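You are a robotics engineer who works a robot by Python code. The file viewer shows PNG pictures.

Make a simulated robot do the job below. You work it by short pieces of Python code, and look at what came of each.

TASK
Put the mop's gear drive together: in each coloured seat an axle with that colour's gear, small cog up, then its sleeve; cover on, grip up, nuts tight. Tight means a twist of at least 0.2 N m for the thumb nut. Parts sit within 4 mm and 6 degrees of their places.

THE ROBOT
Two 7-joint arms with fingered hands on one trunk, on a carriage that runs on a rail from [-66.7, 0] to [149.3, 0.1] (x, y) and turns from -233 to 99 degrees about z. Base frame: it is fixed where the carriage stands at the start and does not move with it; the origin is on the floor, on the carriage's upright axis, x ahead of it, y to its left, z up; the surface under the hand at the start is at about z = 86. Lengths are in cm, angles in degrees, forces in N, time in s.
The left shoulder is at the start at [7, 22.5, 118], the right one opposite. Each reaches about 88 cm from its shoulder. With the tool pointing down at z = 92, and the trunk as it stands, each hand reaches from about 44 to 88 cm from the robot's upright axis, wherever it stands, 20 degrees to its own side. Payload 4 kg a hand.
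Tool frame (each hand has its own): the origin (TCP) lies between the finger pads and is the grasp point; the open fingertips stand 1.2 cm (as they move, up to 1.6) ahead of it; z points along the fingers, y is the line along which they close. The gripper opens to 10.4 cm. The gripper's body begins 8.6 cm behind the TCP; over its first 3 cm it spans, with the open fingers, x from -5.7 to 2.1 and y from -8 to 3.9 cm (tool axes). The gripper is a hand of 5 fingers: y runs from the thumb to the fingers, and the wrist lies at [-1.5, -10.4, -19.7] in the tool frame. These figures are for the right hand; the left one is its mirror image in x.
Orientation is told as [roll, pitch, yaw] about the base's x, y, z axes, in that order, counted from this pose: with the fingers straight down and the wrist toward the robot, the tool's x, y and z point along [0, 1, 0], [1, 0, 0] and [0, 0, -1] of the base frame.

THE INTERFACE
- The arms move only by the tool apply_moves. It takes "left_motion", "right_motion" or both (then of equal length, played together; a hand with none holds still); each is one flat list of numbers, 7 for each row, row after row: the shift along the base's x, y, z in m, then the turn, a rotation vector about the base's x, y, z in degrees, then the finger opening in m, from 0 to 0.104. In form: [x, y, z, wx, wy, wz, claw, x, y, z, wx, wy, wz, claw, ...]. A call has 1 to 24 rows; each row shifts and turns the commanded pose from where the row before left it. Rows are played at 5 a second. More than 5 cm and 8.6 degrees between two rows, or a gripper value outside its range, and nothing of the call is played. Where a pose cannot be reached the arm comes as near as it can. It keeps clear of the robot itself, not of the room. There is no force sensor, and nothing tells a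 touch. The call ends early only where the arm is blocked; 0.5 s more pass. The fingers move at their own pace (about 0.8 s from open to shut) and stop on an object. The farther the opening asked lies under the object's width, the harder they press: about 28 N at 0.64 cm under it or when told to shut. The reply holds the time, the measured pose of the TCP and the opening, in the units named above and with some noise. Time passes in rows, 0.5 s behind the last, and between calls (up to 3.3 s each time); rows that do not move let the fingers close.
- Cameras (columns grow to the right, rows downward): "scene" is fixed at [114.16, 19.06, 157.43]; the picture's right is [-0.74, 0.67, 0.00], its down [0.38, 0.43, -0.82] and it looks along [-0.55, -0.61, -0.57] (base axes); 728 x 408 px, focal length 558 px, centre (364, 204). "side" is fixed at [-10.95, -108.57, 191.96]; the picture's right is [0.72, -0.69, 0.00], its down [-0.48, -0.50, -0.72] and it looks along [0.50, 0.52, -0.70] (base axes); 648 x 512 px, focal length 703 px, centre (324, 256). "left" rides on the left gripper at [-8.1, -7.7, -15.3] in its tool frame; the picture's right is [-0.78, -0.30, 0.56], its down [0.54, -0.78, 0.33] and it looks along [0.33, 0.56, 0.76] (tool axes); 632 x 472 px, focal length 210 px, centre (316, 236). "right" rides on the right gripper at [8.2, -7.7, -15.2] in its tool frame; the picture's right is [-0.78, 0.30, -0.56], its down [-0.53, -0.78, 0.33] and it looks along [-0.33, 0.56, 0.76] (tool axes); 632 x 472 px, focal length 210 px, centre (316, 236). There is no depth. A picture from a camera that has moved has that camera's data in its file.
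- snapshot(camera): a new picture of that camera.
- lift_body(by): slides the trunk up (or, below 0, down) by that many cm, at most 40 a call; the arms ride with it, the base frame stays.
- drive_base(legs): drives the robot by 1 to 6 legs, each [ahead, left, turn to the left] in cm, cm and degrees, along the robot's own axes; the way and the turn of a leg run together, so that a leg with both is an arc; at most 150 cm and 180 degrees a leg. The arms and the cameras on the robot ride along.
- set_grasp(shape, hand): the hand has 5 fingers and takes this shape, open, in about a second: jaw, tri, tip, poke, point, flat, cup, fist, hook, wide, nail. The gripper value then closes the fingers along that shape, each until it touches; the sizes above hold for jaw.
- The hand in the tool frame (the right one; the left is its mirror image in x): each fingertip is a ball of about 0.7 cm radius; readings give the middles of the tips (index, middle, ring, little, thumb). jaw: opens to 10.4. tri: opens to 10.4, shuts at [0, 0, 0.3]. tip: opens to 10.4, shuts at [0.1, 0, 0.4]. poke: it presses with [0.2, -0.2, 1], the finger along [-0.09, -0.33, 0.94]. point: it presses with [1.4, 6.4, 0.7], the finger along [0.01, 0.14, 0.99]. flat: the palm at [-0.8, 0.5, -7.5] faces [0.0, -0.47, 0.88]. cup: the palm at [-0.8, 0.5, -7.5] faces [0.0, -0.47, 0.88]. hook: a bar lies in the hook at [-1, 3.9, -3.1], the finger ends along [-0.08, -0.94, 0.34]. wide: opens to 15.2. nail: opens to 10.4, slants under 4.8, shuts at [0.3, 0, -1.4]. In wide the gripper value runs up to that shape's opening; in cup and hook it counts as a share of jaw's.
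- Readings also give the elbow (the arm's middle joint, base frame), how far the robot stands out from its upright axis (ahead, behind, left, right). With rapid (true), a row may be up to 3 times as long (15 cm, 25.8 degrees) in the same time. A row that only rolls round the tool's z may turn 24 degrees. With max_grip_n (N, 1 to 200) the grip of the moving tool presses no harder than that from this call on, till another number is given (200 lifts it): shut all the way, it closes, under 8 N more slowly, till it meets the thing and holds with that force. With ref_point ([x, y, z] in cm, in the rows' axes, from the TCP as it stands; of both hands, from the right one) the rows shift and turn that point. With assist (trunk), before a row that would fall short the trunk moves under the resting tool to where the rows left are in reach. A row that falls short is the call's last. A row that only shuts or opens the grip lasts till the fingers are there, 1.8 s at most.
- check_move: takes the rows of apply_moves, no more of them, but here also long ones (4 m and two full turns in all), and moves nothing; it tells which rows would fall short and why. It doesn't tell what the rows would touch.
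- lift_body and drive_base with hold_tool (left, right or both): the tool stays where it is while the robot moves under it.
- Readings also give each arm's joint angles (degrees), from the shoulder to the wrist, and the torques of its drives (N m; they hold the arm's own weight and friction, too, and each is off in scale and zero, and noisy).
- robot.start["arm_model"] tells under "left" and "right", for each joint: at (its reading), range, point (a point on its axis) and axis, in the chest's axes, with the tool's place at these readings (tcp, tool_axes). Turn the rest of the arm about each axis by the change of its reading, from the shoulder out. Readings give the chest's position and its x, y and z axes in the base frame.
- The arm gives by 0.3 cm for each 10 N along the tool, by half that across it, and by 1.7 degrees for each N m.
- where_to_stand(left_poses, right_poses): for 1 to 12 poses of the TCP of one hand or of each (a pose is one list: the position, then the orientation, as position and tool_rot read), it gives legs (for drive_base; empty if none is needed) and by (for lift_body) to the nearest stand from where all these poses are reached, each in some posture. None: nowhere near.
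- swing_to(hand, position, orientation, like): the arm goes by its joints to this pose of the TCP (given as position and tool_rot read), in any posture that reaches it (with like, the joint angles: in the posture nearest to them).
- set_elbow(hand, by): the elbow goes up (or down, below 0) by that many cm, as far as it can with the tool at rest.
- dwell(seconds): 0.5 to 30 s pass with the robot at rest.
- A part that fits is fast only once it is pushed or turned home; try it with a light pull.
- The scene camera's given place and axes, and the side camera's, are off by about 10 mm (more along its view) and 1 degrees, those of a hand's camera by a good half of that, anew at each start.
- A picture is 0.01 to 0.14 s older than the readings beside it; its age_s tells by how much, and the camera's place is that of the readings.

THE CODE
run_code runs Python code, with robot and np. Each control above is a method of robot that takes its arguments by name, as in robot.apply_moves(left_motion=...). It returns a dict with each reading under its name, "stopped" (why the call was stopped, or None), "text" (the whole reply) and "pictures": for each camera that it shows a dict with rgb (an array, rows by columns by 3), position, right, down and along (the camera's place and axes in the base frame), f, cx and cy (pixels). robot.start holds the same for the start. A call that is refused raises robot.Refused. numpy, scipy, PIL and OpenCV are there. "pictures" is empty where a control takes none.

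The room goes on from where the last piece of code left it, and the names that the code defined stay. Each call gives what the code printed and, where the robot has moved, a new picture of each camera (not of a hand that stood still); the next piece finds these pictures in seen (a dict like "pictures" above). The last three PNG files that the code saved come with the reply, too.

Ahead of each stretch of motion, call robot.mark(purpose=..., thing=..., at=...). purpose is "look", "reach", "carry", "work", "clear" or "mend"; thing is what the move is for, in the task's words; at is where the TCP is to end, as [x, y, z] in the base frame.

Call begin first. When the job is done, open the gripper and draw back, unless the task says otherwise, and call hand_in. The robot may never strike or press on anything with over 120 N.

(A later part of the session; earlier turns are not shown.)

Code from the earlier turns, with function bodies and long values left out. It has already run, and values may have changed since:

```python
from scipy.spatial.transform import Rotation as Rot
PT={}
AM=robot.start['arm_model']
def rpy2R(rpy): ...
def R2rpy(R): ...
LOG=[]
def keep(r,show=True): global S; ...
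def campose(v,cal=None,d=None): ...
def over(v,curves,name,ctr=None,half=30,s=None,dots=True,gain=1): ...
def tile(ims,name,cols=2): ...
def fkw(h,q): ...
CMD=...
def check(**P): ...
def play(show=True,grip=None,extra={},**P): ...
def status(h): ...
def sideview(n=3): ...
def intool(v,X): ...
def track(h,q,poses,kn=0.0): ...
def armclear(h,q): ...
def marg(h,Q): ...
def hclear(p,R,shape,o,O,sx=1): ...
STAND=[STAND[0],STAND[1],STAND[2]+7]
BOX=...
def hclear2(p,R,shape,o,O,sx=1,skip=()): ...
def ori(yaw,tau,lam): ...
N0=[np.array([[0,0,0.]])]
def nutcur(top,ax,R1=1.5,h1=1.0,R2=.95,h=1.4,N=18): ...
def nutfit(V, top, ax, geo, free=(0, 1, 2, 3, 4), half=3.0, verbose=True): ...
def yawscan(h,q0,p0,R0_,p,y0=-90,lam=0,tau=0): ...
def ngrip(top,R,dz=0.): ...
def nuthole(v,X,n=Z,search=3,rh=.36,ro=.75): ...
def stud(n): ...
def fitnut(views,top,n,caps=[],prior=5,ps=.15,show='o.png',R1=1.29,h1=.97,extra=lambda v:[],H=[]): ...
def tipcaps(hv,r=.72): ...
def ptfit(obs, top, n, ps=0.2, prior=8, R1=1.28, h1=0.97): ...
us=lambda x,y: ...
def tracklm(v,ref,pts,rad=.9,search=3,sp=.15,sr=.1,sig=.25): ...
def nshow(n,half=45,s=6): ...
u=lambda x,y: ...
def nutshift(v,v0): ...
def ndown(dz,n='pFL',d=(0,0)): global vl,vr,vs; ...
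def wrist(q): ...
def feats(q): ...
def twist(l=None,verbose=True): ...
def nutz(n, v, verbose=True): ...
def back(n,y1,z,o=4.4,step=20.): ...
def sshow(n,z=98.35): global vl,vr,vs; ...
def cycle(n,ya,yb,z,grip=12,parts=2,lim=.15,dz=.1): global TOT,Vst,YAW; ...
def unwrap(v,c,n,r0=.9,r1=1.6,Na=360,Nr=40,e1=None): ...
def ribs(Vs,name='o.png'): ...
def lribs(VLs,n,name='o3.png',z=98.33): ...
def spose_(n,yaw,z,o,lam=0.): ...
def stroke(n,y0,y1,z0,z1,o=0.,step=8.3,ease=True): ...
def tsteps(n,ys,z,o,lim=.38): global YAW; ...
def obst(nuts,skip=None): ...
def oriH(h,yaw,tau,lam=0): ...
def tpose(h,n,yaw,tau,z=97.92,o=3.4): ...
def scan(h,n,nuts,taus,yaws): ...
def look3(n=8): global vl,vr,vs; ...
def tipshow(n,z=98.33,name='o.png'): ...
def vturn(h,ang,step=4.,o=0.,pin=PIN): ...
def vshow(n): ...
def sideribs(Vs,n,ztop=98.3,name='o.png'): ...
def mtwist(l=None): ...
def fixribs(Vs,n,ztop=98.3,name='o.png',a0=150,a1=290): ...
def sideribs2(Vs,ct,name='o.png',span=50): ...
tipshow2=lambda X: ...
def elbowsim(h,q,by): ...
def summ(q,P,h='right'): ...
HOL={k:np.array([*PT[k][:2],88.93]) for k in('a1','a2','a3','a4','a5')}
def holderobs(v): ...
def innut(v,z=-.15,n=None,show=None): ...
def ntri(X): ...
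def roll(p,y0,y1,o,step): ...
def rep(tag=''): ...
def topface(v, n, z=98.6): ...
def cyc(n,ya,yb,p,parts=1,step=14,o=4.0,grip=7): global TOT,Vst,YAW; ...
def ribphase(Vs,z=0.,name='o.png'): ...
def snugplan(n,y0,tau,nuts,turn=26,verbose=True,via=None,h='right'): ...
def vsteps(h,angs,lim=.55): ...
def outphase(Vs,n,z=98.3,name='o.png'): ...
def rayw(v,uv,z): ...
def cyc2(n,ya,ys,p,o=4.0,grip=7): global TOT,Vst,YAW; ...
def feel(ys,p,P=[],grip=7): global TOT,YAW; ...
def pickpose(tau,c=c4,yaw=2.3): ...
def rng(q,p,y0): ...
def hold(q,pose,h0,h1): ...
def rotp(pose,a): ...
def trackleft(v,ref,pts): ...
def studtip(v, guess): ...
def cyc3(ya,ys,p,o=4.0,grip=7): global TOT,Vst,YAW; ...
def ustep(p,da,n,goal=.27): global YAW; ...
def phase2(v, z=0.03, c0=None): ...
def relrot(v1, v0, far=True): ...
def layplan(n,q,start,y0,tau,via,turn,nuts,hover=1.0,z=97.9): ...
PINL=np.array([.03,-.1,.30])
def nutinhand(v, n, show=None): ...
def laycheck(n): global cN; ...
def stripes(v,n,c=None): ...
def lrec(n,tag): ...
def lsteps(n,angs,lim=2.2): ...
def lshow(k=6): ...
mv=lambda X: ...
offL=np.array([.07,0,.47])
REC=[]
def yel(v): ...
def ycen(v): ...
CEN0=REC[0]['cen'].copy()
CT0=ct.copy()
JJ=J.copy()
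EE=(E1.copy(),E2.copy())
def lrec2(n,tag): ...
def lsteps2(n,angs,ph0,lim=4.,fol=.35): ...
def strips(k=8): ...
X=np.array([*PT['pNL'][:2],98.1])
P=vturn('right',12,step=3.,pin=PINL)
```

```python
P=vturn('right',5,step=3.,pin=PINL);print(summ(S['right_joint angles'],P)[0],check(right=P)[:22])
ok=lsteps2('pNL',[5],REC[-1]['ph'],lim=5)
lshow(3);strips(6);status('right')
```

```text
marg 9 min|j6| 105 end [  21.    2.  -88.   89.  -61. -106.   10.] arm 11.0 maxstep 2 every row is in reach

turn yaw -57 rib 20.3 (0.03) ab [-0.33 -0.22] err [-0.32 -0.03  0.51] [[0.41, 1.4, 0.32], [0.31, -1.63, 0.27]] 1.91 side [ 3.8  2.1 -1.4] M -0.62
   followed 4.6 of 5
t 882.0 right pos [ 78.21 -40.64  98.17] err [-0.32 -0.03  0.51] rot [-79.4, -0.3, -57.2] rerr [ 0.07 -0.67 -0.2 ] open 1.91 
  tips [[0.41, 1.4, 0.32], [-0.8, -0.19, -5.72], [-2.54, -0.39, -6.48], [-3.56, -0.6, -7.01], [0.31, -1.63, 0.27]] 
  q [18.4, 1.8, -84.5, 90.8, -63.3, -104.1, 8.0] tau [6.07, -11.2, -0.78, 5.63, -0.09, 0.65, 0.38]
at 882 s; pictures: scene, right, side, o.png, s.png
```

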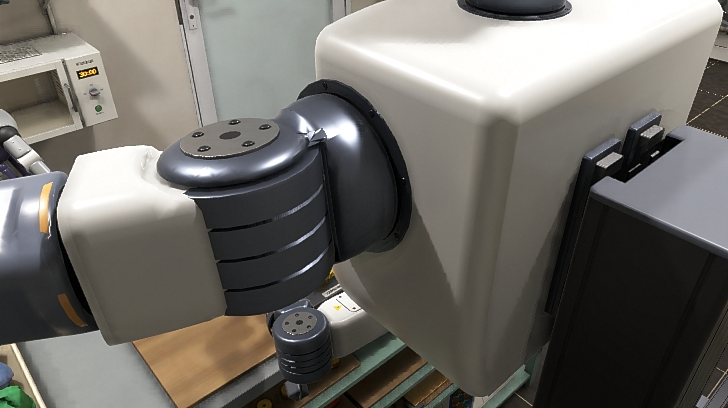

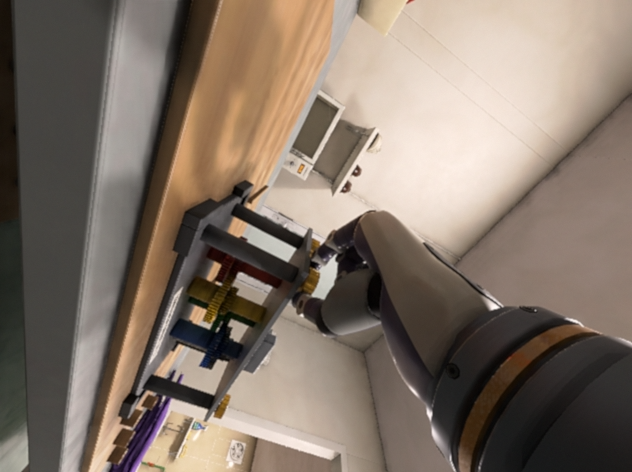

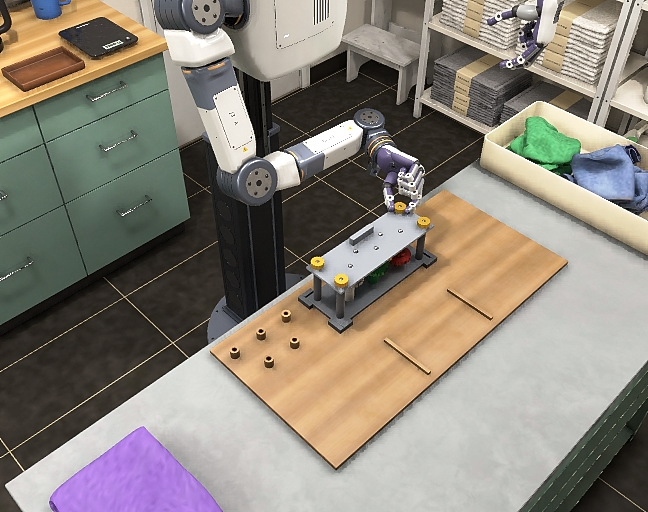

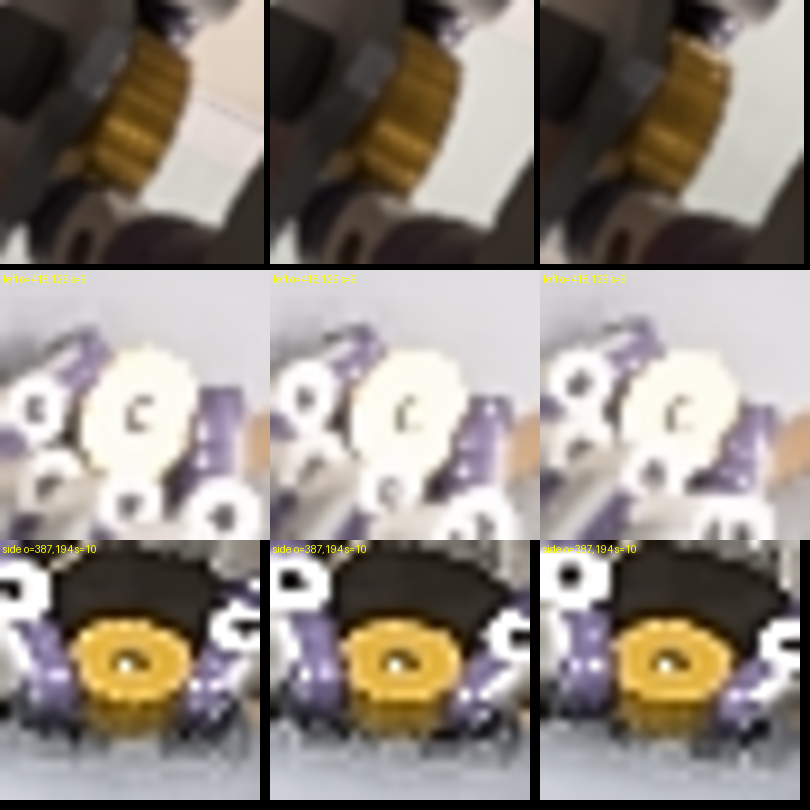

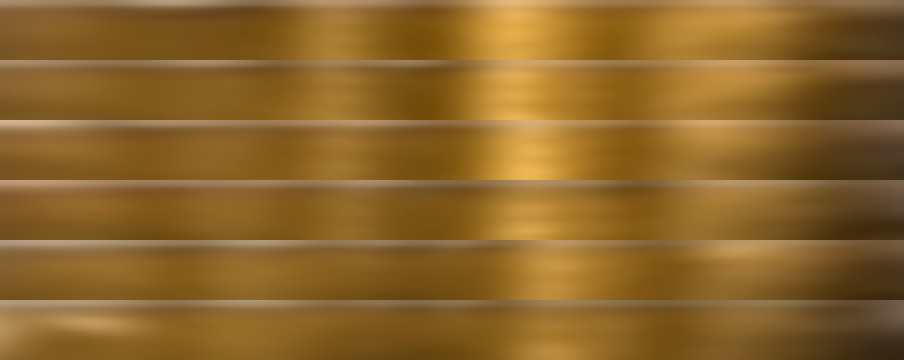

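```python
P=vturn('right',15,step=3.,pin=PINL);print(summ(S['right_joint angles'],P)[0],check(right=P)[:22])
print([hclear2(p+offL,R,'tip',2.,obst(['pFL','pFR','pNR'],'pNL'),1,skip=(0,1,2,18,19,20))[:2] for p,R,o in P])
ok=lsteps2('pNL',[5,5],REC[-1]['ph'],lim=5.5,fol=.5)
lshow(3);strips(7);status('right')
```

```text
marg 3 min|j6| 106 end [  18.   -8.  -79.   77.  -64. -112.   11.] arm 8.8 maxstep 2 every row is in reach

[(0.3, 'cover'), (0.29, 'cover'), (0.26, 'cover'), (0.24, 'cover'), (0.23, 'cover')]
turn yaw -62 rib 20.5 (0.02) ab [-0.39 -0.19] err [-0.33 -0.01  0.49] [[0.41, 1.4, 0.32], [0.31, -1.63, 0.27]] 1.92 side [ 3.5  2.3 -1.4] M -0.64
   followed 0.2 of 5
stop
t 882.7 right pos [ 78.2  -40.65  98.15] err [-0.33 -0.01  0.49] rot [-79.6, -0.5, -61.8] rerr [-0.25 -0.59  0.2 ] open 1.92 
  tips [[0.41, 1.4, 0.32], [-0.8, -0.19, -5.72], [-2.54, -0.39, -6.48], [-3.56, -0.6, -7.01], [0.31, -1.63, 0.27]] 
  q [17.0, -1.0, -81.6, 87.3, -65.3, -105.8, 8.1] tau [5.36, -12.26, -0.82, 6.0, -0.15, 0.67, 0.37]
at 883 s; pictures: scene, right, side, o.png, s.png
```

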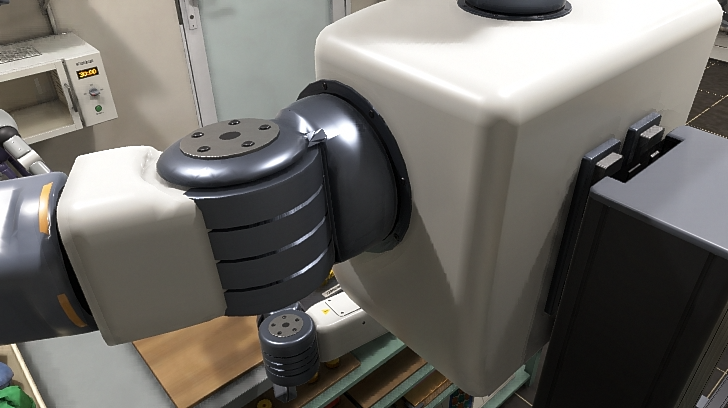

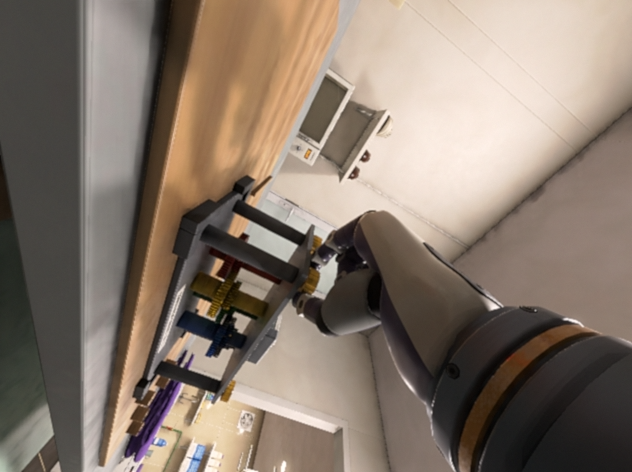

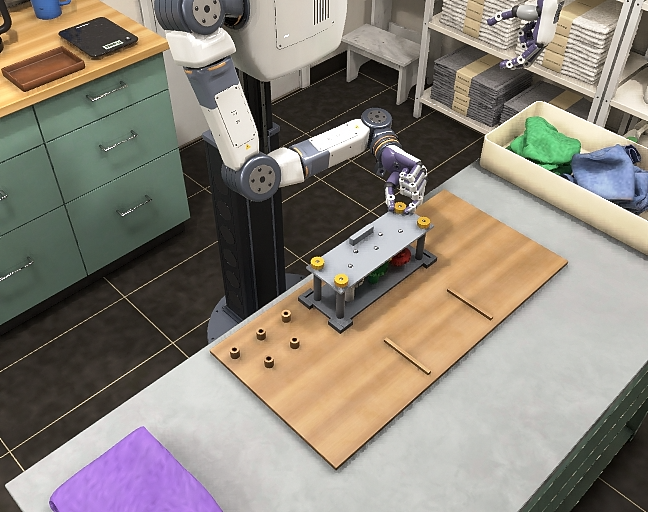

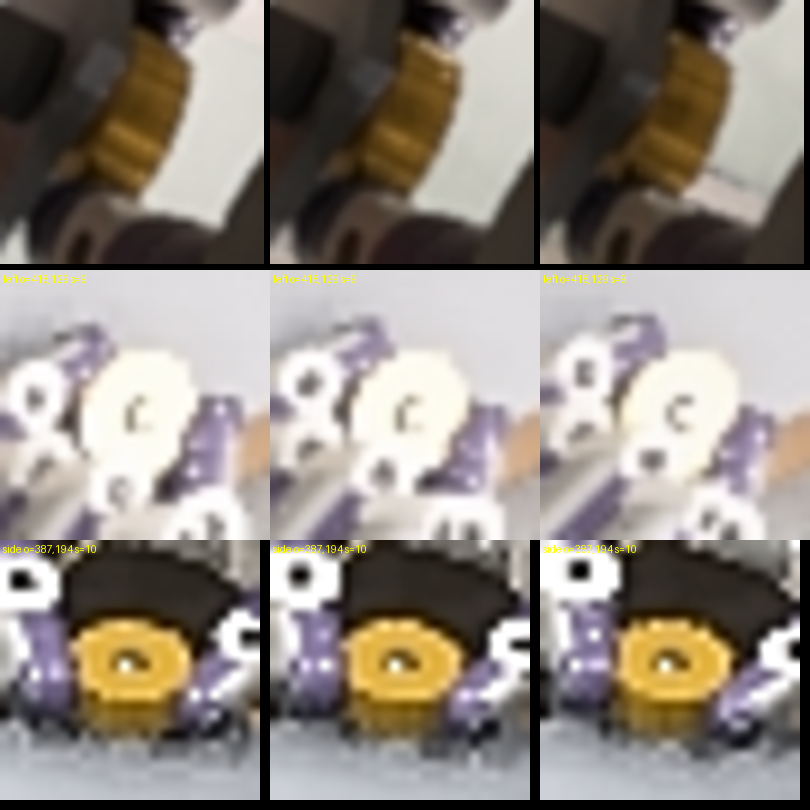

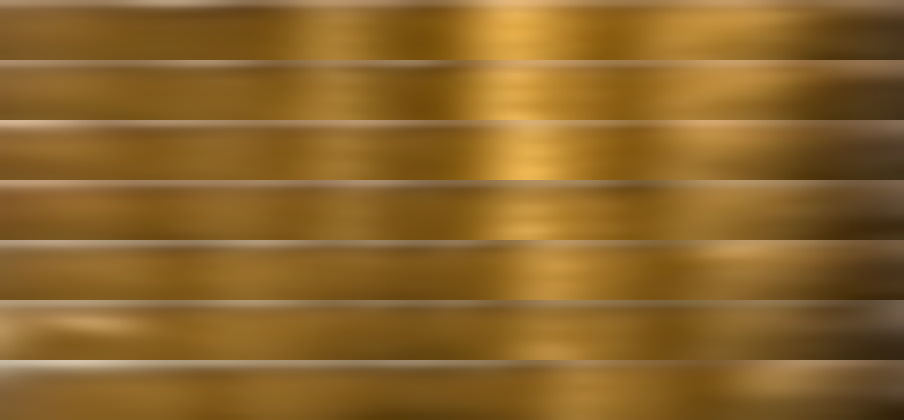

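```python
print(STAND,CMD['right'][0],R2rpy(CMD['right'][1]),CMD['left'][0],R2rpy(CMD['left'][1]))
print({k:v for k,v in BOX.items()} if isinstance(BOX,dict) else BOX)
for y in (60,30,8,-20,-60,-90,-120,-150):
    R=ori(y,-80,0);print(y,'wrist',(R@[-1.5,-10.4,-19.7]).round(1),'cam',(R@[8.2,-7.7,-15.2]).round(1),'z',R[:,2].round(2),'y',R[:,1].round(2))
```

```text
[78.4, -89.83, 137.0] [ 78.53 -40.64  97.66] [-80.   0. -62.] [106.44 -40.06 124.57] [-20.26  53.25 -94.39]
{'plate': (52.8, 80.39999999999999, -48.800000000000004, -38.65, 87.93), 'brk1': (51.9, 55.699999999999996, -49.800000000000004, -48.7, 88.2), 'brk2': (51.9, 52.8, -49.800000000000004, -46.05, 88.15), 'cover': (53.099999999999994, 80.1, -48.550000000000004, -38.9, 97.0), 'bar': (63.599999999999994, 69.6, -41.35, -40.15, 98.5), 'board': (31.6, 101.5, -69.25, -35.25, 87.15), 'table': (-50, 150, -100, -31.5, 85.95)}
60 wrist [-21.8   0.6   4.9] cam [-18.    1.5  -5.4] z [ 0.85 -0.49 -0.17] y [0.5  0.87 0.  ]
30 wrist [-18.6  11.4   4.9] cam [-14.9  10.3  -5.4] z [ 0.49 -0.85 -0.17] y [ 0.87  0.5  -0.  ]
8 wrist [-13.   17.5   4.9] cam [-9.9 15.2 -5.4] z [ 0.14 -0.98 -0.17] y [ 0.99  0.14 -0.  ]
-20 wrist [-3.2 21.5  4.9] cam [-1.6 18.  -5.4] z [-0.34 -0.93 -0.17] y [ 0.94 -0.34  0.  ]
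-60 wrist [11.4 18.6  4.9] cam [10.3 14.9 -5.4] z [-0.85 -0.49 -0.17] y [ 0.5  -0.87 -0.  ]
-90 wrist [19.1 10.4  4.9] cam [16.4  7.7 -5.4] z [-0.98 -0.   -0.17] y [ 0. -1.  0.]
-120 wrist [21.8 -0.6  4.9] cam [18.  -1.5 -5.4] z [-0.85  0.49 -0.17] y [-0.5  -0.87  0.  ]
-150 wrist [ 18.6 -11.4   4.9] cam [ 14.9 -10.3  -5.4] z [-0.49  0.85 -0.17] y [-0.87 -0.5  -0.  ]
at 883 s; pictures: none, as the robot has not moved
```

```python
print(HOL)
ALL=['pFL','pFR','pNR','pNL']
for n in('pNR','pFR','pFL'):
  for tau in(-80,-76):
    print(n,tau)
    for y in (range(-30,131,15) if n!='pFL' else range(-180,-60,15)):
        R=ori(y,tau,0);g=np.array([*PT[n][:2],97.9])-R@PINL
        O=obst(ALL,n)
        print('  ',y,hclear2(g,R,'tip',2.,O,1,skip=(0,1,2,18,19,20)),hclear2(g,R,'tip',3.7,O,1,skip=(0,1,2,18,19,20))[:2],hclear(g,R,'tip',3.7,O,1))
```

```text
{'a1': array([ 47.11, -39.65,  88.93]), 'a2': array([ 40.74, -39.59,  88.93]), 'a3': array([ 34.31, -39.54,  88.93]), 'a4': array([ 43.88, -45.62,  88.93]), 'a5': array([ 37.45, -45.54,  88.93])}
pNR -80
   -30 (0.05, 'cover', [0.5, 3.5, -3.3]) (0.06, 'cover') (1.56, 'pNR', [0.0, -2.7, 0.3])
   -15 (0.08, 'cover', [0.2, 2.5, -0.8]) (0.09, 'cover') (1.56, 'pNR', [0.0, -2.7, 0.3])
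   0 (0.08, 'cover', [0.2, 2.5, -0.8]) (0.09, 'cover') (1.56, 'pNR', [0.0, -2.7, 0.3])
   15 (0.1, 'cover', [0.2, 2.5, -0.8]) (0.16, 'cover') (1.56, 'pNR', [0.0, -2.7, 0.3])
   30 (0.17, 'cover', [0.1, 2.2, -0.3]) (0.34, 'cover') (1.56, 'pNR', [0.0, -2.7, 0.3])
   45 (0.31, 'cover', [0.1, 2.2, -0.3]) (0.69, 'cover') (1.56, 'pNR', [0.0, -2.7, 0.3])
   60 (0.38, 'cover', [-0.0, -2.5, -0.7]) (0.55, 'cover') (1.56, 'pNR', [0.0, -2.7, 0.3])
   75 (0.3, 'cover', [-0.0, -2.5, -0.7]) (0.31, 'cover') (1.56, 'pNR', [0.0, -2.7, 0.3])
   90 (0.3, 'cover', [-0.0, -3.0, -1.4]) (0.29, 'cover') (1.14, 'pFRn', [0.0, -3.6, -1.5])
   105 (0.3, 'cover', [-0.0, -3.0, -1.4]) (0.29, 'cover') (0.4, 'pFRn', [0.0, -3.7, -2.1])
   120 (-0.21, 'pFRn', [-0.0, -3.7, -3.6]) (-0.48, 'pFRn') (-0.48, 'pFRn', [0.0, -3.8, -3.1])
pNR -76
   -30 (0.15, 'cover', [0.2, 2.5, -0.8]) (0.18, 'cover') (1.56, 'pNR', [0.0, -2.7, 0.3])
   -15 (0.15, 'cover', [0.2, 2.5, -0.8]) (0.18, 'cover') (1.56, 'pNR', [0.0, -2.7, 0.3])
   0 (0.15, 'cover', [0.2, 2.5, -0.8]) (0.18, 'cover') (1.56, 'pNR', [0.0, -2.7, 0.3])
   15 (0.18, 'cover', [0.2, 2.5, -0.8]) (0.21, 'cover') (1.56, 'pNR', [0.0, -2.7, 0.3])
   30 (0.22, 'cover', [0.1, 2.2, -0.3]) (0.38, 'cover') (1.56, 'pNR', [0.0, -2.7, 0.3])
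   45 (0.35, 'cover', [0.1, 2.2, -0.3]) (0.72, 'cover') (1.56, 'pNR', [0.0, -2.7, 0.3])
   60 (0.44, 'cover', [-0.0, -2.5, -0.7]) (0.6, 'cover') (1.56, 'pNR', [0.0, -2.7, 0.3])
   75 (0.37, 'cover', [-0.0, -2.5, -0.7]) (0.38, 'cover') (1.56, 'pNR', [0.0, -2.7, 0.3])
   90 (0.37, 'cover', [-0.0, -2.5, -0.7]) (0.37, 'cover') (1.12, 'pFRn', [0.0, -3.6, -1.5])
   105 (0.34, 'cover', [0.1, 2.2, -0.3]) (0.37, 'cover') (0.4, 'pFRn', [0.0, -3.7, -2.1])
   120 (-0.11, 'pFRn', [-0.0, -3.7, -3.6]) (-0.38, 'pFRn') (-0.38, 'pFRn', [0.0, -3.8, -3.1])
pFR -80
   -30 (-1.01, 'pNRs', [0.0, -3.7, -5.2]) (-0.94, 'pNRs') (-0.94, 'pNRs', [0.0, -3.8, -5.2])
   -15 (-0.65, 'pNRn', [0.1, -3.5, -6.0]) (-0.55, 'pNRn') (-0.55, 'pNRn', [0.1, -3.7, -6.0])
   0 (0.05, 'cover', [0.5, 3.5, -3.3]) (0.06, 'cover') (0.13, 'xW', [0.3, 3.4, -1.9])
   15 (-1.01, 'pNRn', [0.8, 2.9, -6.1]) (-0.9, 'pNRn') (-0.9, 'pNRn', [0.8, 3.0, -6.1])
   30 (-1.28, 'pNRs', [0.7, 3.1, -5.2]) (-1.27, 'pNRn') (-1.27, 'pNRn', [0.6, 3.5, -4.3])
   45 (-1.13, 'pNRn', [0.6, 3.3, -4.2]) (-1.27, 'pNRn') (-1.27, 'pNRn', [0.6, 3.5, -4.3])
   60 (-0.27, 'pNRn', [0.5, 3.5, -3.3]) (-0.51, 'pNRn') (-0.51, 'pNRn', [0.5, 3.7, -3.3])
   75 (0.08, 'cover', [0.2, 2.5, -0.8]) (0.09, 'cover') (0.6, 'pNRn', [0.3, 3.4, -1.9])
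   90 (0.08, 'cover', [0.2, 2.5, -0.8]) (0.09, 'cover') (1.21, 'pNRn', [0.2, 3.2, -0.9])
   105 (0.08, 'cover', [0.2, 2.5, -0.8]) (0.16, 'cover') (1.56, 'pFR', [0.0, -2.7, 0.3])
   120 (0.16, 'cover', [0.1, 2.2, -0.3]) (0.29, 'cover') (1.56, 'pFR', [0.0, -2.7, 0.3])
pFR -76
   -30 (-0.63, 'pNRs', [0.0, -3.7, -5.2]) (-0.59, 'pNRs') (-0.59, 'pNRs', [0.0, -3.8, -5.2])
   -15 (-0.29, 'pNRn', [0.1, -3.5, -6.0]) (-0.22, 'pNRn') (-0.22, 'pNRn', [0.1, -3.7, -6.0])
   0 (0.15, 'cover', [0.2, 2.5, -0.8]) (0.18, 'cover') (0.23, 'xW', [0.3, 3.4, -1.9])
   15 (-0.7, 'pNRn', [0.8, 2.9, -6.1]) (-0.68, 'pNRn') (-0.68, 'pNRn', [0.8, 3.0, -6.1])
   30 (-0.96, 'pNRn', [0.6, 3.3, -4.2]) (-0.95, 'pNRn') (-0.95, 'pNRn', [0.6, 3.5, -4.3])
   45 (-0.96, 'pNRn', [0.6, 3.3, -4.2]) (-1.08, 'pNRn') (-1.08, 'pNRn', [0.5, 3.7, -3.3])
   60 (-0.28, 'pNRn', [0.5, 3.5, -3.3]) (-0.52, 'pNRn') (-0.52, 'pNRn', [0.5, 3.7, -3.3])
   75 (0.15, 'cover', [0.2, 2.5, -0.8]) (0.18, 'cover') (0.59, 'pNRn', [0.3, 3.4, -1.9])
   90 (0.15, 'cover', [0.2, 2.5, -0.8]) (0.18, 'cover') (1.21, 'pNRn', [0.2, 3.2, -0.9])
   105 (0.16, 'cover', [0.2, 2.5, -0.8]) (0.21, 'cover') (1.56, 'pFR', [0.0, -2.7, 0.3])
   120 (0.2, 'cover', [0.1, 2.2, -0.3]) (0.33, 'cover') (1.56, 'pFR', [0.0, -2.7, 0.3])
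pFL -80
   -180 (0.08, 'cover', [0.2, 2.5, -0.8]) (0.09, 'cover') (1.56, 'pFL', [0.0, -2.7, 0.3])
   -165 (0.1, 'cover', [0.2, 2.5, -0.8]) (0.16, 'cover') (1.56, 'pFL', [0.0, -2.7, 0.3])
   -150 (0.17, 'cover', [0.1, 2.2, -0.3]) (0.33, 'cover') (1.56, 'pFL', [0.0, -2.7, 0.3])
   -135 (0.31, 'cover', [0.1, 2.2, -0.3]) (0.68, 'cover') (1.56, 'pFL', [0.0, -2.7, 0.3])
   -120 (0.37, 'cover', [-0.0, -2.5, -0.7]) (0.53, 'cover') (1.56, 'pFL', [0.0, -2.7, 0.3])
   -105 (0.3, 'cover', [-0.0, -2.5, -0.7]) (0.3, 'cover') (1.56, 'pFL', [0.0, -2.7, 0.3])
   -90 (0.3, 'cover', [-0.0, -3.0, -1.4]) (0.29, 'cover') (1.17, 'pNLn', [0.0, -3.6, -1.5])
   -75 (0.29, 'cover', [0.1, 2.2, -0.3]) (0.29, 'cover') (0.44, 'pNLn', [0.0, -3.7, -2.1])
pFL -76
   -180 (0.15, 'cover', [0.2, 2.5, -0.8]) (0.18, 'cover') (1.56, 'pFL', [0.0, -2.7, 0.3])
   -165 (0.18, 'cover', [0.2, 2.5, -0.8]) (0.21, 'cover') (1.56, 'pFL', [0.0, -2.7, 0.3])
   -150 (0.21, 'cover', [0.1, 2.2, -0.3]) (0.37, 'cover') (1.56, 'pFL', [0.0, -2.7, 0.3])
   -135 (0.34, 'cover', [0.1, 2.2, -0.3]) (0.71, 'cover') (1.56, 'pFL', [0.0, -2.7, 0.3])
   -120 (0.43, 'cover', [-0.0, -2.5, -0.7]) (0.59, 'cover') (1.56, 'pFL', [0.0, -2.7, 0.3])
   -105 (0.37, 'cover', [-0.0, -2.5, -0.7]) (0.37, 'cover') (1.56, 'pFL', [0.0, -2.7, 0.3])
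   -90 (0.37, 'cover', [-0.0, -2.5, -0.7]) (0.37, 'cover') (1.16, 'pNLn', [0.0, -3.6, -1.5])
   -75 (0.33, 'cover', [0.1, 2.2, -0.3]) (0.37, 'cover') (0.44, 'pNLn', [0.0, -3.7, -2.1])
at 883 s; pictures: none, as the robot has not moved
```

```python
q0=np.array(S['right_joint angles']);ST0=list(STAND)
def strokeposes(n,y0,y1,tau,k=7,z=97.9,pin=None):
    pin=PINL if pin is None else pin
    return [(np.array([*PT[n][:2],z])-ori(y,tau,0)@pin-offL,ori(y,tau,0),0) for y in np.linspace(y0,y1,k)]
def lerpposes(a,b,k):
    return [(a[0]+(b[0]-a[0])*t,Rot.from_rotvec(t*Rot.from_matrix(b[1]@a[1].T).as_rotvec()).as_matrix()@a[1],0) for t in np.linspace(0,1,k)[1:]]
for cx in(100,110,120,130,140):
    STAND[0]=cx
    T=strokeposes('pFL',-88,-140,-78)
    q=track('right',q0,[CMD['right']]*6,kn=.3)[-1]
    Q=track('right',q,lerpposes(CMD['right'],T[0],8),kn=.1);s,Q=summ(Q[-1],T);print(cx,s,Q[0].round(),'elbow',fkw('right',Q[0])[2][3].round(),fkw('right',Q[-1])[2][3].round(),np.linalg.norm(fkw('right',Q[-1])[0]-T[-1][0]).round(2))
STAND[:]=ST0
print({k:S[k] for k in S if 'left' in k and 'torq' not in k});print([k for k in S])
```

```text
100 marg 0 min|j6| 88 end [  32.  -18.   -8.   45.  -84. -115.   24.] arm 9.1 maxstep 10 [  3.   1. -37.  92. -78. -88.   3.] elbow [ 78. -10. 103.] [ 88. -26. 111.] 1.24
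110 marg 0 min|j6| 86 end [  28.   -4.  -15.   57.  -74. -115.   18.] arm 9.2 maxstep 9 [  1.  16. -34. 100. -66. -86.   5.] elbow [ 79. -10. 104.] [ 91. -24. 108.] 0.3
120 marg 0 min|j6| 88 end [  28.   12.  -25.   61.  -55. -115.   19.] arm 9.2 maxstep 9 [  4.  36. -38. 102. -50. -88.  15.] elbow [ 78. -11. 109.] [ 91. -24. 108.] 0.28
130 marg 3 min|j6| 84 end [  32.   27.  -36.   59.  -34. -112.   25.] arm 9.2 maxstep 10 [  9.  54. -47.  99. -37. -84.  28.] elbow [ 81. -12. 116.] [ 93. -25. 112.] 0.0
140 marg 15 min|j6| 73 end [  37.   35.  -43.   49.  -23. -100.   30.] arm 9.2 maxstep 12 [ 12.  65. -52.  91. -31. -73.  40.] elbow [ 87. -12. 122.] [ 99. -25. 115.] 0.0
{'left_position': [106.41, -39.8, 124.54], 'left_tool_rot': [-20.2, 53.3, -94.3], 'left_opening': 7.35, 'left_shape': 'tri', 'left_fingertips': [[-0.92, 4.26, 0.43], [0.88, 4.38, 0.45], [2.46, -0.74, -5.55], [3.71, -0.82, -6.08], [-0.03, -4.46, 0.27]], 'left_joint angles': [82.7, 65.1, -69.0, 102.7, -67.6, 106.7, -126.7], 'left_elbow': [131.05, -22.86, 135.42], 'trunk travel left (down, up)': [-86.4, 7.6]}
['stopped', 'text', 'time_s', 'left_position', 'left_tool_rot', 'left_opening', 'left_shape', 'left_fingertips', 'left_joint angles', 'left_joint torques', 'left_elbow', 'right_position', 'right_tool_rot', 'right_opening', 'right_shape', 'right_fingertips', 'right_joint angles', 'right_joint torques', 'right_elbow', "right joints allow a turn about the tool's z of", 'trunk travel left (down, up)', 'robot x, y, heading', 'stands out', 'chest position', 'chest axes', 'pictures']
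at 883 s; pictures: none, as the robot has not moved
```

```python
MX=np.diag([-1.,1,1])
def oriL(y,tau): return MX@ori(y,tau,0)@MX
qL=np.array(S['left_joint angles'])
def bestq(h,pose,N=40,seed=0):
    rg=np.array(AM[h]['range']);rs=np.random.RandomState(seed);out=[]
    for k in range(N):
        q=rg.mean(1)+(rs.rand(7)-.5)*(rg[:,1]-rg[:,0])*.8;q=track(h,q,[pose]*8,kn=.3)[-1];x,R,P_=fkw(h,q)
        if np.linalg.norm(x-pose[0])<.1 and np.abs(R-pose[1]).max()<.01 and not any(np.abs(q-o).max()<25 for o in out): out.append(q)
    return out
for cx in(78.4,66,55):
    STAND[0]=cx;print('carriage',cx)
    T=strokeposes('pFR',125,72,-77)
    for q in bestq('right',T[0]):
        s,Q=summ(q,T);print(' R pFR',q.round(),s,'elbow',fkw('right',Q[0])[2][3].round(),fkw('right',Q[-1])[2][3].round())
    T=strokeposes('pNR',50,-10,-80)
    for q in bestq('right',T[0]):
        s,Q=summ(q,T);print(' R pNR',q.round(),s,'elbow',fkw('right',Q[0])[2][3].round(),fkw('right',Q[-1])[2][3].round())
    T=[(np.array([*PT['pFL'][:2],97.9])-oriL(y,-77)@(PINL*[-1,1,1]),oriL(y,-77),0) for y in np.linspace(72,125,7)]
    for q in bestq('left',T[0]):
        s,Q=summ(q,T,'left');print(' L pFL',q.round(),s,'elbow',fkw('left',Q[0])[2][3].round(),fkw('left',Q[-1])[2][3].round())
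STAND[:]=ST0;print(AM['left']['range'])
```

```text
carriage 78.4
 R pNR [ -2.  57. -28.  88. -35.  71. -19.] marg 26 min|j6| 11 end [-38.  31.  -6. 118. -24.  11. -40.] arm 0.9 maxstep 12 elbow [ 28.  -8. 118.] [ 38.   9. 113.]
 R pNR [  2.  61. -36.  88. 150. -69. 157.] marg 0 min|j6| 10 end [-38.  33.  -7. 118. 163. -10. 133.] arm 0.9 maxstep 12 elbow [ 27.  -9. 120.] [ 38.   9. 113.]
 R pNR [  69.   65. -131.   88. -164.  -65.  123.] marg 0 min|j6| 46 end [  36.   68. -109.  118.  -85.  -58.   50.] arm 0.9 maxstep 17 elbow [ 26. -22. 130.] [ 25. -15. 125.]
 R pNR [ 25.  68. -70.  88. -12.  65. -36.] marg 26 min|j6| 24 end [ -28.   54.  -29.  118.   71.   24. -124.] arm 0.9 maxstep 20 elbow [ 25. -14. 124.] [ 29.   1. 118.]
 L pFL [ 51.  35. -87.  74. -26.  63. -16.] marg 0 min|j6| 63 end [ 63.   8. -92.  35. -40. 115. -36.] arm 3.1 maxstep 33 elbow [119. -30. 119.] [104. -37. 122.]
 L pFL [ 35.  30. -58.  74. -50.  72.  -3.] marg 0 min|j6| 72 end [ 29.  43. -49. 128. -71. 115.  26.] arm 9.4 maxstep 123 elbow [117. -25. 113.] [123. -21. 115.]
 L pFL [  81.   21. -144.   74. -148.  -64.  129.] marg 0 min|j6| 64 end [ -66.  -23. -147.    2. -164. -115.  172.] arm 9.9 maxstep 134 elbow [112. -38. 131.] [ 87.  22. 126.]
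carriage 66
 R pNR [  9.  54. -47.  98. 144. -51. 163.] marg 9 min|j6| 1 end [-32.  19. -22. 119. 144.   1. 135.] arm 0.9 maxstep 12 elbow [ 17. -12. 116.] [ 33.   8. 108.]
 R pNR [ 27.  59. -73.  98. -17.  45. -31.] marg 25 min|j6| 1 end [-32.  18. -21. 119.   1.  -1. -82.] arm 0.9 maxstep 14 elbow [ 15. -16. 120.] [ 33.   9. 108.]
 R pNR [  2.  49. -36.  98. -46.  55. -10.] marg 25 min|j6| 1 end [-32.  19. -22. 119. -53.  -1. -27.] arm 0.9 maxstep 12 elbow [ 19. -10. 114.] [ 33.   8. 108.]
 R pNR [  73.   52. -136.   98. -148.  -49.  111.] marg 11 min|j6| 35 end [ 25.  50. -96. 119. -72. -58.  26.] arm 0.9 maxstep 19 elbow [ 17. -28. 129.] [ 19. -17. 116.]
 L pFL [ 48.  45. -81.  71. -27.  77. -20.] marg 0 min|j6| 77 end [  50.  -23. -114.    2.  -54.  115.  -92.] arm 1.5 maxstep 38 elbow [111. -26. 120.] [ 74. -30. 117.]
 L pFL [ 34.  41. -55.  71. 136. -84. 169.] marg 0 min|j6| 84 end [  64.  -23.  -99.    2.  113. -115.   87.] arm 9.3 maxstep 51 elbow [110. -23. 116.] [ 73. -34. 123.]
 L pFL [  81.   34. -145.   71. -158.  -76.  130.] marg 0 min|j6| 76 end [ -66.  -23. -147.    2. -164. -115.  172.] arm 9.9 maxstep 138 elbow [107. -35. 131.] [ 74.  22. 126.]
 L pFL [ 82.  -7. 147.  71.  86. 112. -76.] marg 0 min|j6| 112 end [  85.    8. -147.   33. -164. -115.  120.] arm 9.3 maxstep 237 elbow [ 85. -40. 130.] [ 92. -41. 133.]
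 L pFL [ 32.  40. -52.  71. -47.  85.  -9.] marg 0 min|j6| 85 end [  65.   11. -116.   29.  -28.  115.  -49.] arm 7.2 maxstep 33 elbow [109. -22. 115.] [ 93. -37. 122.]
carriage 55
 R pNR [  1.  31. -34. 101. -69.  52.   5.] marg 20 min|j6| 6 end [ -32.   -3.  -26.  113. -132.    6.   31.] arm 0.9 maxstep 21 elbow [ 16.  -9. 107.] [ 35.  10. 107.]
 R pNR [ 22.  45. -66. 101. -37.  34. -15.] marg 28 min|j6| 2 end [-28.   5. -33. 113. -57.  -7. -37.] arm 0.9 maxstep 14 elbow [ 10. -17. 114.] [ 30.   7. 106.]
 R pNR [ 20.  45. -64. 101. 141. -35. 167.] marg 5 min|j6| 2 end [-27.   6. -34. 113. 119.   8. 147.] arm 0.9 maxstep 14 elbow [ 10. -17. 113.] [ 30.   7. 106.]
 R pNR [  -5.   19.  -19.  101.   98.  -66. -171.] marg 1 min|j6| 10 end [ -35.   -8.  -22.  113.   66.  -10. -171.] arm 0.9 maxstep 10 elbow [ 22.  -6. 105.] [ 38.  10. 108.]
 R pNR [  70.   39. -132.  101. -132.  -38.   99.] marg 15 min|j6| 26 end [ 17.  31. -87. 113. -66. -57.   9.] arm 0.9 maxstep 24 elbow [ 12. -32. 126.] [ 17. -16. 108.]
 L pFL [ 48.  50. -81.  59. -26.  92. -27.] marg 0 min|j6| 92 end [  23.  -23. -130.    2.  -71.  115. -166.] arm -12.2 maxstep 122 elbow [102. -24. 122.] [ 63. -18. 108.]
 L pFL [  32.   44.  -45.   59.  133. -100.  164.] marg 0 min|j6| 100 end [  65.   15.  -70.    9.  104. -115.  126.] arm 8.1 maxstep 36 elbow [100. -21. 116.] [ 85. -37. 123.]
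 L pFL [ 35.  46. -52.  59. -43.  98. -18.] marg 0 min|j6| 98 end [ 65.  -2. -95.   2. -66. 115. -77.] arm 9.3 maxstep 76 elbow [101. -22. 117.] [ 75. -38. 122.]
[[-66.0, 170.0], [-23.0, 147.0], [-147.0, 147.0], [2.0, 144.0], [-164.0, 164.0], [-115.0, 115.0], [-172.0, 172.0]]
at 883 s; pictures: none, as the robot has not moved
```

```python
SK=(0,1,2,18,19,20)
for n,ys in(('pFL',range(-50,-91,-5)),('pFR',range(55,86,5))):
  for tau in(-80,-76,-72):
    print(n,tau,[(y,hclear(np.array([*PT[n][:2],97.9])-ori(y,tau,0)@PINL,ori(y,tau,0),'tip',3.7,obst(ALL,n),1)[0]) for y in ys])
for cx in(70,60,50,40):
  for tz in(137,127):
    STAND[0]=cx;STAND[2]=tz
    T=strokeposes('pFR',68,118,-78,k=11)
    best=None
    for q in bestq('right',T[0],N=14):
        Q=track('right',q,T,kn=.05);ok=[marg('right',Q[:k+1])>4 for k in range(len(Q))];k=sum(ok)-1
        if k>=0 and abs(q[4])<100 and (best is None or k>best[0]): best=(k,Q)
    if best: k,Q=best;print(cx,tz,'max yaw',68+5*k,Q[0].round(),Q[k].round(),'elbow',fkw('right',Q[0])[2][3].round(),fkw('right',Q[k])[2][3].round())
STAND[:]=ST0
```

```text
pFL -80 [(-50, -0.81), (-55, -0.71), (-60, -0.45), (-65, -0.11), (-70, 0.19), (-75, 0.44), (-80, 0.66), (-85, 0.9), (-90, 1.17)]
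pFL -76 [(-50, -0.58), (-55, -0.53), (-60, -0.35), (-65, -0.08), (-70, 0.2), (-75, 0.44), (-80, 0.65), (-85, 0.89), (-90, 1.16)]
pFL -72 [(-50, -0.35), (-55, -0.32), (-60, -0.19), (-65, -0.02), (-70, 0.22), (-75, 0.45), (-80, 0.65), (-85, 0.88), (-90, 1.14)]
pFR -80 [(55, -0.88), (60, -0.51), (65, -0.1), (70, 0.32), (75, 0.6), (80, 0.83), (85, 1.03)]
pFR -76 [(55, -0.88), (60, -0.52), (65, -0.11), (70, 0.31), (75, 0.59), (80, 0.83), (85, 1.03)]
pFR -72 [(55, -0.79), (60, -0.5), (65, -0.11), (70, 0.31), (75, 0.59), (80, 0.83), (85, 1.02)]
70 137 max yaw 93 [ 43.  49. -75.  71. -27.  77. -22.] [ 53.  33. -81.  46. -37. 107. -28.] elbow [ 23. -24. 120.] [ 31. -31. 119.]
70 127 max yaw 98 [ 53.  59. -79.  87. -22.  73. -13.] [ 62.  40. -82.  61. -32. 108. -17.] elbow [ 20. -23. 116.] [ 27. -31. 114.]
60 137 max yaw 103 [ 47.  42. -83.  77. -25.  64. -19.] [ 57.  17. -88.  37. -37. 109. -28.] elbow [ 16. -27. 119.] [ 29. -35. 119.]
60 127 max yaw 108 [ 55.  50. -82.  92. -25.  59.  -8.] [ 65.  25. -85.  55. -33. 109. -16.] elbow [ 13. -26. 114.] [ 25. -36. 114.]
50 137 max yaw 103 [ 49.  31. -87.  76. -25.  54. -17.] [ 58.   5. -90.  30. -34. 104. -26.] elbow [ 12. -30. 117.] [ 27. -36. 119.]
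50 127 max yaw 113 [ 64.  38. -94.  92. -17.  46. -10.] [ 69.   8. -94.  42. -28. 109. -18.] elbow [  8. -32. 114.] [ 25. -39. 114.]
40 137 max yaw 108 [ 35.  14. -62.  71. -57.  57.   1.] [ 46.   5. -70.  54. -55. 103.  -3.] elbow [ 11. -27. 110.] [ 17. -32. 114.]
40 127 max yaw 108 [ 61.  24. -90.  87. -25.  39.  -2.] [ 67.  -4. -90.  34. -29. 102. -14.] elbow [  5. -35. 111.] [ 22. -38. 114.]
at 883 s; pictures: none, as the robot has not moved
```

```python
for l in LOG[-22:]:
    if 'cmd' in l:
        c=l['cmd']['right'];R=c[1];e=np.array(l['right_position'])-c[0];n_=(np.array([*PT['pNL'][:2],98.33])-np.array(l['right_position']))@rpy2R(l['right_tool_rot'])
        print(l['time_s'],R2rpy(R).round(),c[0].round(2),'o',c[2],l['right_opening'],'err',e.round(2),'in tool',((e-offL)@R).round(2),'nut by readings',n_.round(2),np.array(l['right_fingertips'])[[0,4]].tolist())
for r in REC:
    v=r['v'];cen=ycen(v);ab=np.linalg.solve(JJ,cen-CEN0);c=CT0+ab[0]*EE[0]+ab[1]*EE[1];t=intool(v,campose(v)[1]);d=(c-t)/np.linalg.norm(c-t)
    print(round(r['yaw']),(cen+[280,250]).round(2),c.round(2),'on y=0:',(c-d*c[1]/d[1]).round(2))
print(EE,d)
```

```text
849.7 [  0.   0. -85.] [ 77.95 -40.23  97.96] o 3.6 3.8 err [ 0.1  -0.14  0.53] in tool [ 0.02  0.14 -0.06] nut by readings [0.33 0.24 0.16] [[-0.03, 2.5, 0.36], [-0.02, -2.67, 0.35]]
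854.2 [-80.  -0.   8.] [ 78.11 -39.79  98.6 ] o 3.6 3.69 err [ 0.06 -0.09  0.46] in tool [-0.   -0.02  0.09] nut by readings [0.58 0.13 0.85] [[0.16, 2.42, 0.41], [0.03, -2.55, 0.35]]
855.4 [-80.  -0.   8.] [ 78.11 -39.81  97.45] o 3.6 3.69 err [-0.02  0.03  0.43] in tool [ 0.05 -0.08 -0.03] nut by readings [-0.6   0.2   0.74] [[0.16, 2.42, 0.41], [0.03, -2.55, 0.35]]
857.4 [-80.  -0.   8.] [ 78.06 -39.84  97.45] o 0.0 0.89 err [0.37 0.56 0.62] in tool [-0.06  0.38 -0.53] nut by readings [-0.49 -0.21  1.22] [[0.31, 0.01, -0.12], [-0.39, 0.75, -0.44]]
858.5 [-80.   0.   2.] [ 78.09 -39.85  97.45] o 0.0 0.0 err [0.06 0.88 0.77] in tool [-0.14  0.02 -0.91] nut by readings [-0.4   0.19  1.58] [[0.2, 0.08, 0.34], [-0.45, -0.06, 0.2]]
860.8 [-80.   0.   2.] [ 78.09 -38.25  99.35] o 3.7 3.64 err [0.12 0.03 0.33] in tool [0.14 0.05 0.  ] nut by readings [0.9  0.1  2.58] [[0.04, 2.45, 0.45], [-0.02, -2.64, 0.24]]
862.1 [-80.  -0.   8.] [ 78.41 -40.4   97.56] o 3.7 3.69 err [ 0.16 -0.17  0.34] in tool [0.1  0.07 0.2 ] nut by readings [-0.42 -0.17 -0.09] [[0.04, 2.45, 0.45], [-0.02, -2.64, 0.24]]
863.6 [-80.  -0.   8.] [ 78.29 -40.38  97.66] o 0.0 2.06 err [-0.05 -0.21  0.38] in tool [ 0.06 -0.14  0.2 ] nut by readings [-0.29  0.16 -0.03] [[0.02, 1.58, 0.36], [-0.03, -1.71, 0.19]]
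864.6 [-80.   0.   2.] [ 78.32 -40.39  97.66] o 0.0 1.93 err [-0.06 -0.24  0.33] in tool [ 0.1  -0.14  0.26] nut by readings [-0.33  0.14 -0.1 ] [[-0.05, 1.61, 0.3], [0.0, -1.65, 0.35]]
868.4 [-80.   0.  -4.] [ 78.35 -40.4   97.66] o 0.0 1.93 err [ 0.1  -0.11  0.25] in tool [0.2  0.04 0.14] nut by readings [-0.43 -0.04  0.  ] [[0.1, 1.64, 0.25], [0.0, -1.65, 0.35]]
872.5 [-80.   0. -10.] [ 78.38 -40.42  97.66] o 0.0 1.85 err [ 0.07 -0.1   0.29] in tool [0.16 0.02 0.13] nut by readings [-0.39 -0.03  0.  ] [[0.18, 1.68, 0.4], [0.14, -1.65, 0.28]]
876.5 [-80.   0. -16.] [ 78.4  -40.43  97.66] o 0.0 1.96 err [ 0.01 -0.3   0.52] in tool [-0.1   0.02  0.29] nut by readings [-0.12 -0.05 -0.16] [[0.3, 1.59, 0.43], [0.08, -1.59, 0.16]]
877.2 [-80.   0. -22.] [ 78.43 -40.45  97.66] o 0.0 1.97 err [-0.01 -0.3   0.51] in tool [-0.09  0.04  0.29] nut by readings [-0.13 -0.08 -0.17] [[0.3, 1.59, 0.43], [0.08, -1.59, 0.16]]
878.0 [-80.   0. -28.] [ 78.45 -40.47  97.66] o 0.0 1.96 err [-0.05 -0.27  0.53] in tool [-0.11  0.02  0.28] nut by readings [-0.11 -0.07 -0.16] [[0.3, 1.59, 0.43], [0.26, -1.55, 0.21]]
878.8 [-80.   0. -34.] [ 78.47 -40.5   97.66] o 0.0 1.95 err [-0.1  -0.26  0.53] in tool [-0.11  0.    0.3 ] nut by readings [-0.11 -0.07 -0.19] [[0.28, 1.5, 0.44], [0.26, -1.55, 0.21]]
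879.6 [-80.   0. -40.] [ 78.49 -40.53  97.66] o 0.0 1.95 err [-0.1  -0.23  0.55] in tool [-0.13  0.02  0.27] nut by readings [-0.09 -0.1  -0.16] [[0.28, 1.5, 0.44], [0.28, -1.73, 0.27]]
880.3 [-80.   0. -46.] [ 78.51 -40.55  97.66] o 0.0 1.98 err [-0.12 -0.21  0.56] in tool [-0.14  0.02  0.26] nut by readings [-0.09 -0.12 -0.15] [[0.35, 1.44, 0.41], [0.3, -1.79, 0.26]]
881.1 [-80.   0. -52.] [ 78.52 -40.58  97.66] o 0.0 1.92 err [-0.14 -0.2   0.54] in tool [-0.12  0.03  0.27] nut by readings [-0.1  -0.14 -0.16] [[0.42, 1.4, 0.29], [0.2, -1.68, 0.36]]
882.0 [-80.   0. -57.] [ 78.53 -40.61  97.66] o 0.0 1.91 err [-0.32 -0.03  0.51] in tool [-0.1  -0.18  0.33] nut by readings [-0.12  0.06 -0.22] [[0.41, 1.4, 0.32], [0.31, -1.63, 0.27]]
882.7 [-80.   0. -62.] [ 78.53 -40.64  97.66] o 0.0 1.92 err [-0.33 -0.01  0.49] in tool [-0.08 -0.18  0.35] nut by readings [-0.14  0.04 -0.24] [[0.41, 1.4, 0.32], [0.31, -1.63, 0.27]]
8 [310.43 285.95] [-0.52 -0.26  0.06] on y=0: [-0.85  0.    0.66]
8 [310.88 281.42] [-0.37  0.12 -0.02] on y=0: [-0.23  0.   -0.28]
2 [311.49 282.3 ] [-0.45  0.06 -0.04] on y=0: [-0.38  0.   -0.18]
-4 [311.28 281.59] [-0.41  0.12 -0.04] on y=0: [-0.27  0.   -0.29]
-10 [311.18 281.27] [-0.39  0.14 -0.04] on y=0: [-0.23  0.   -0.34]
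-16 [310.3  280.75] [-0.3   0.16  0.  ] on y=0: [-0.12  0.   -0.34]
-16 [310.3  280.75] [-0.3   0.16  0.  ] on y=0: [-0.12  0.   -0.34]
-22 [310.32 281.17] [-0.32  0.12  0.01] on y=0: [-0.18  0.   -0.27]
-28 [310.26 280.88] [-0.31  0.14  0.01] on y=0: [-0.14  0.   -0.31]
-34 [310.29 280.94] [-0.31  0.14  0.  ] on y=0: [-0.15  0.   -0.3 ]
-40 [310.06 281.18] [-0.3   0.11  0.02] on y=0: [-0.17  0.   -0.23]
-46 [309.81 281.22] [-0.29  0.1   0.03] on y=0: [-0.17  0.   -0.2 ]
-52 [309.91 281.31] [-0.3   0.1   0.03] on y=0: [-0.18 -0.   -0.19]
-57 [309.86 281.62] [-0.31  0.07  0.03] on y=0: [-0.22  0.   -0.13]
-62 [310.41 281.21] [-0.33  0.12  0.  ] on y=0: [-0.19  0.   -0.27]
(array([-0.07, -0.93,  0.36]), array([-0.89, -0.11, -0.44])) [-0.44  0.37  0.82]
at 883 s; pictures: none, as the robot has not moved
```

```python
PIND=np.array([.15,0,-.02])   # nut's mid-height centre in the tool frame for the deep pinch
def ray(v,u):
    R,t=campose(v);d=R@np.array([(u[0]-v['cx'])/v['f'],(u[1]-v['cy'])/v['f'],1]);return t,d
vs=sideview(2)
try:
    for u in((418,103),(600,120),(640,150),(350,75),(398,100)):
        t,d=ray(vs,u);print(u,(t-d*t[2]/d[2]).round())
except Exception as e: print(e,list(vs))
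print(S['stands out'],S['robot x, y, heading'])
qL=np.array(S['left_joint angles']);qR=np.array(S['right_joint angles'])
hover=(CMD['right'][0]+[0,0,2.],CMD['right'][1],3.7)
for cx in np.arange(78.4,111,4):
    STAND[0]=cx;qL=track('left',qL,[CMD['left']]*2,kn=.05)[-1];qR=track('right',qR,[hover]*2,kn=.05)[-1]
    T=strokeposes('pFL',-76,-121,-80,k=10,z=97.85,pin=PIND);Q=track('right',qR,lerpposes(hover,T[0],5),kn=.05);Q=track('right',Q[-1],T,kn=.05)
    k=sum(marg('right',Q[:k+1])>4 for k in range(len(Q)))-1
    print(round(cx),'L',qL.round(),fkw('left',qL)[2][[3,5]].round().tolist(),'R to yaw',-76-5*k,Q[0].round(),Q[max(k,0)].round(),fkw('right',Q[0])[2][[3,5]].round().tolist(),round(min(armclear('right',x)[0] for x in Q),1))
STAND[:]=ST0
```

```text
'cx' ['cam', 'R', 't', 'f', 'c', 'obs', 'sig', 'tag', 'rgb']
[54.9, 22.8, 92.9, 167.2] [78.23, 0.06, -89.9]
78 L [  83.   65.  -70.  103.  -67.  106. -127.] [[131.0, -23.0, 136.0], [114.0, -49.0, 144.0]] R to yaw -81 [  18.  -14.  -64.   66.  -71. -102.   11.] [  19.  -17.  -61.   61.  -72. -104.   13.] [[66.0, -18.0, 106.0], [94.0, -32.0, 102.0]] 1.4
82 L [  85.   61.  -71.  105.  -67.  104. -121.] [[134.0, -25.0, 136.0], [114.0, -49.0, 144.0]] R to yaw -91 [ 15.  -8. -61.  75. -73. -99.   8.] [  19.  -18.  -53.   60.  -76. -107.   14.] [[67.0, -16.0, 105.0], [94.0, -32.0, 102.0]] 2.6
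86 L [  86.   57.  -73.  106.  -67.  101. -116.] [[136.0, -27.0, 136.0], [114.0, -49.0, 144.0]] R to yaw -101 [ 12.  -3. -58.  82. -74. -97.   6.] [  19.  -18.  -45.   59.  -78. -110.   15.] [[67.0, -15.0, 104.0], [94.0, -32.0, 102.0]] 6.4
90 L [  87.   52.  -75.  107.  -66.   99. -110.] [[138.0, -29.0, 136.0], [114.0, -49.0, 144.0]] R to yaw -106 [  9.   2. -55.  88. -73. -94.   5.] [  19.  -15.  -40.   62.  -79. -110.   13.] [[68.0, -14.0, 104.0], [94.0, -32.0, 102.0]] 7.8
94 L [  88.   46.  -76.  107.  -67.   96. -106.] [[140.0, -32.0, 137.0], [114.0, -49.0, 144.0]] R to yaw -111 [  7.   7. -52.  93. -72. -91.   5.] [  18.  -13.  -35.   65.  -80. -110.   12.] [[69.0, -12.0, 103.0], [94.0, -32.0, 102.0]] 7.8
98 L [  90.   41.  -78.  106.  -67.   94. -102.] [[142.0, -34.0, 137.0], [114.0, -49.0, 144.0]] R to yaw -116 [  5.  12. -49.  97. -70. -89.   5.] [  18.  -10.  -31.   67.  -80. -110.   12.] [[70.0, -11.0, 104.0], [94.0, -32.0, 102.0]] 7.8
102 L [ 91.  35. -79. 104. -67.  91. -98.] [[143.0, -36.0, 138.0], [114.0, -49.0, 144.0]] R to yaw -121 [  3.  18. -47. 101. -68. -86.   5.] [  19.   -8.  -26.   67.  -79. -111.   12.] [[71.0, -10.0, 104.0], [94.0, -32.0, 102.0]] 7.8
106 L [ 92.  29. -81. 101. -67.  89. -95.] [[144.0, -38.0, 138.0], [114.0, -49.0, 144.0]] R to yaw -121 [  2.  23. -44. 104. -65. -84.   7.] [  17.   -3.  -25.   72.  -77. -108.   10.] [[72.0, -9.0, 105.0], [94.0, -32.0, 102.0]] 7.8
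110 L [ 93.  22. -82.  98. -68.  87. -93.] [[144.0, -39.0, 139.0], [114.0, -49.0, 144.0]] R to yaw -121 [  0.  29. -42. 105. -61. -82.   9.] [  16.    1.  -24.   75.  -74. -106.    9.] [[73.0, -9.0, 107.0], [94.0, -32.0, 102.0]] 7.8
at 883 s; pictures: none, as the robot has not moved
```

```python
def ray(v,u):
    R,t=campose(v);d=R@np.array([(u[0]-v['c'][0])/v['f'],(u[1]-v['c'][1])/v['f'],1]);return t,d
for u in((418,103),(450,118),(350,75),(398,100)):
    t,d=ray(vs,u);print(u,(t-d*t[2]/d[2]).round())
robot.mark(purpose='clear',thing='thumb nut',at=[78.5,-40.6,100.])
p,R,_=CMD['right']
play(right=[(p,R,3.7)],show=False)
f=lrec2('pNL','open')
print(hclear2(np.array(S['right_position']),R,'tip',3.7,obst(ALL,'pNL'),1))
```

```text
(418, 103) [240.  78.   0.]
(450, 118) [241.  58.   0.]
(350, 75) [236. 121.   0.]
(398, 100) [235.  87.   0.]
open yaw -62 rib 6.6 (0.03) ab [-0.08 -0.09] err [ 0.02 -0.03  0.31] [[0.15, 2.56, 0.34], [0.03, -2.69, 0.29]] 3.89 side [ 0.1 -0.1  0. ] M 0.02
(0.12, 'cover', [0.1, 2.7, 0.1])
at 884 s; pictures: scene, right, side
```

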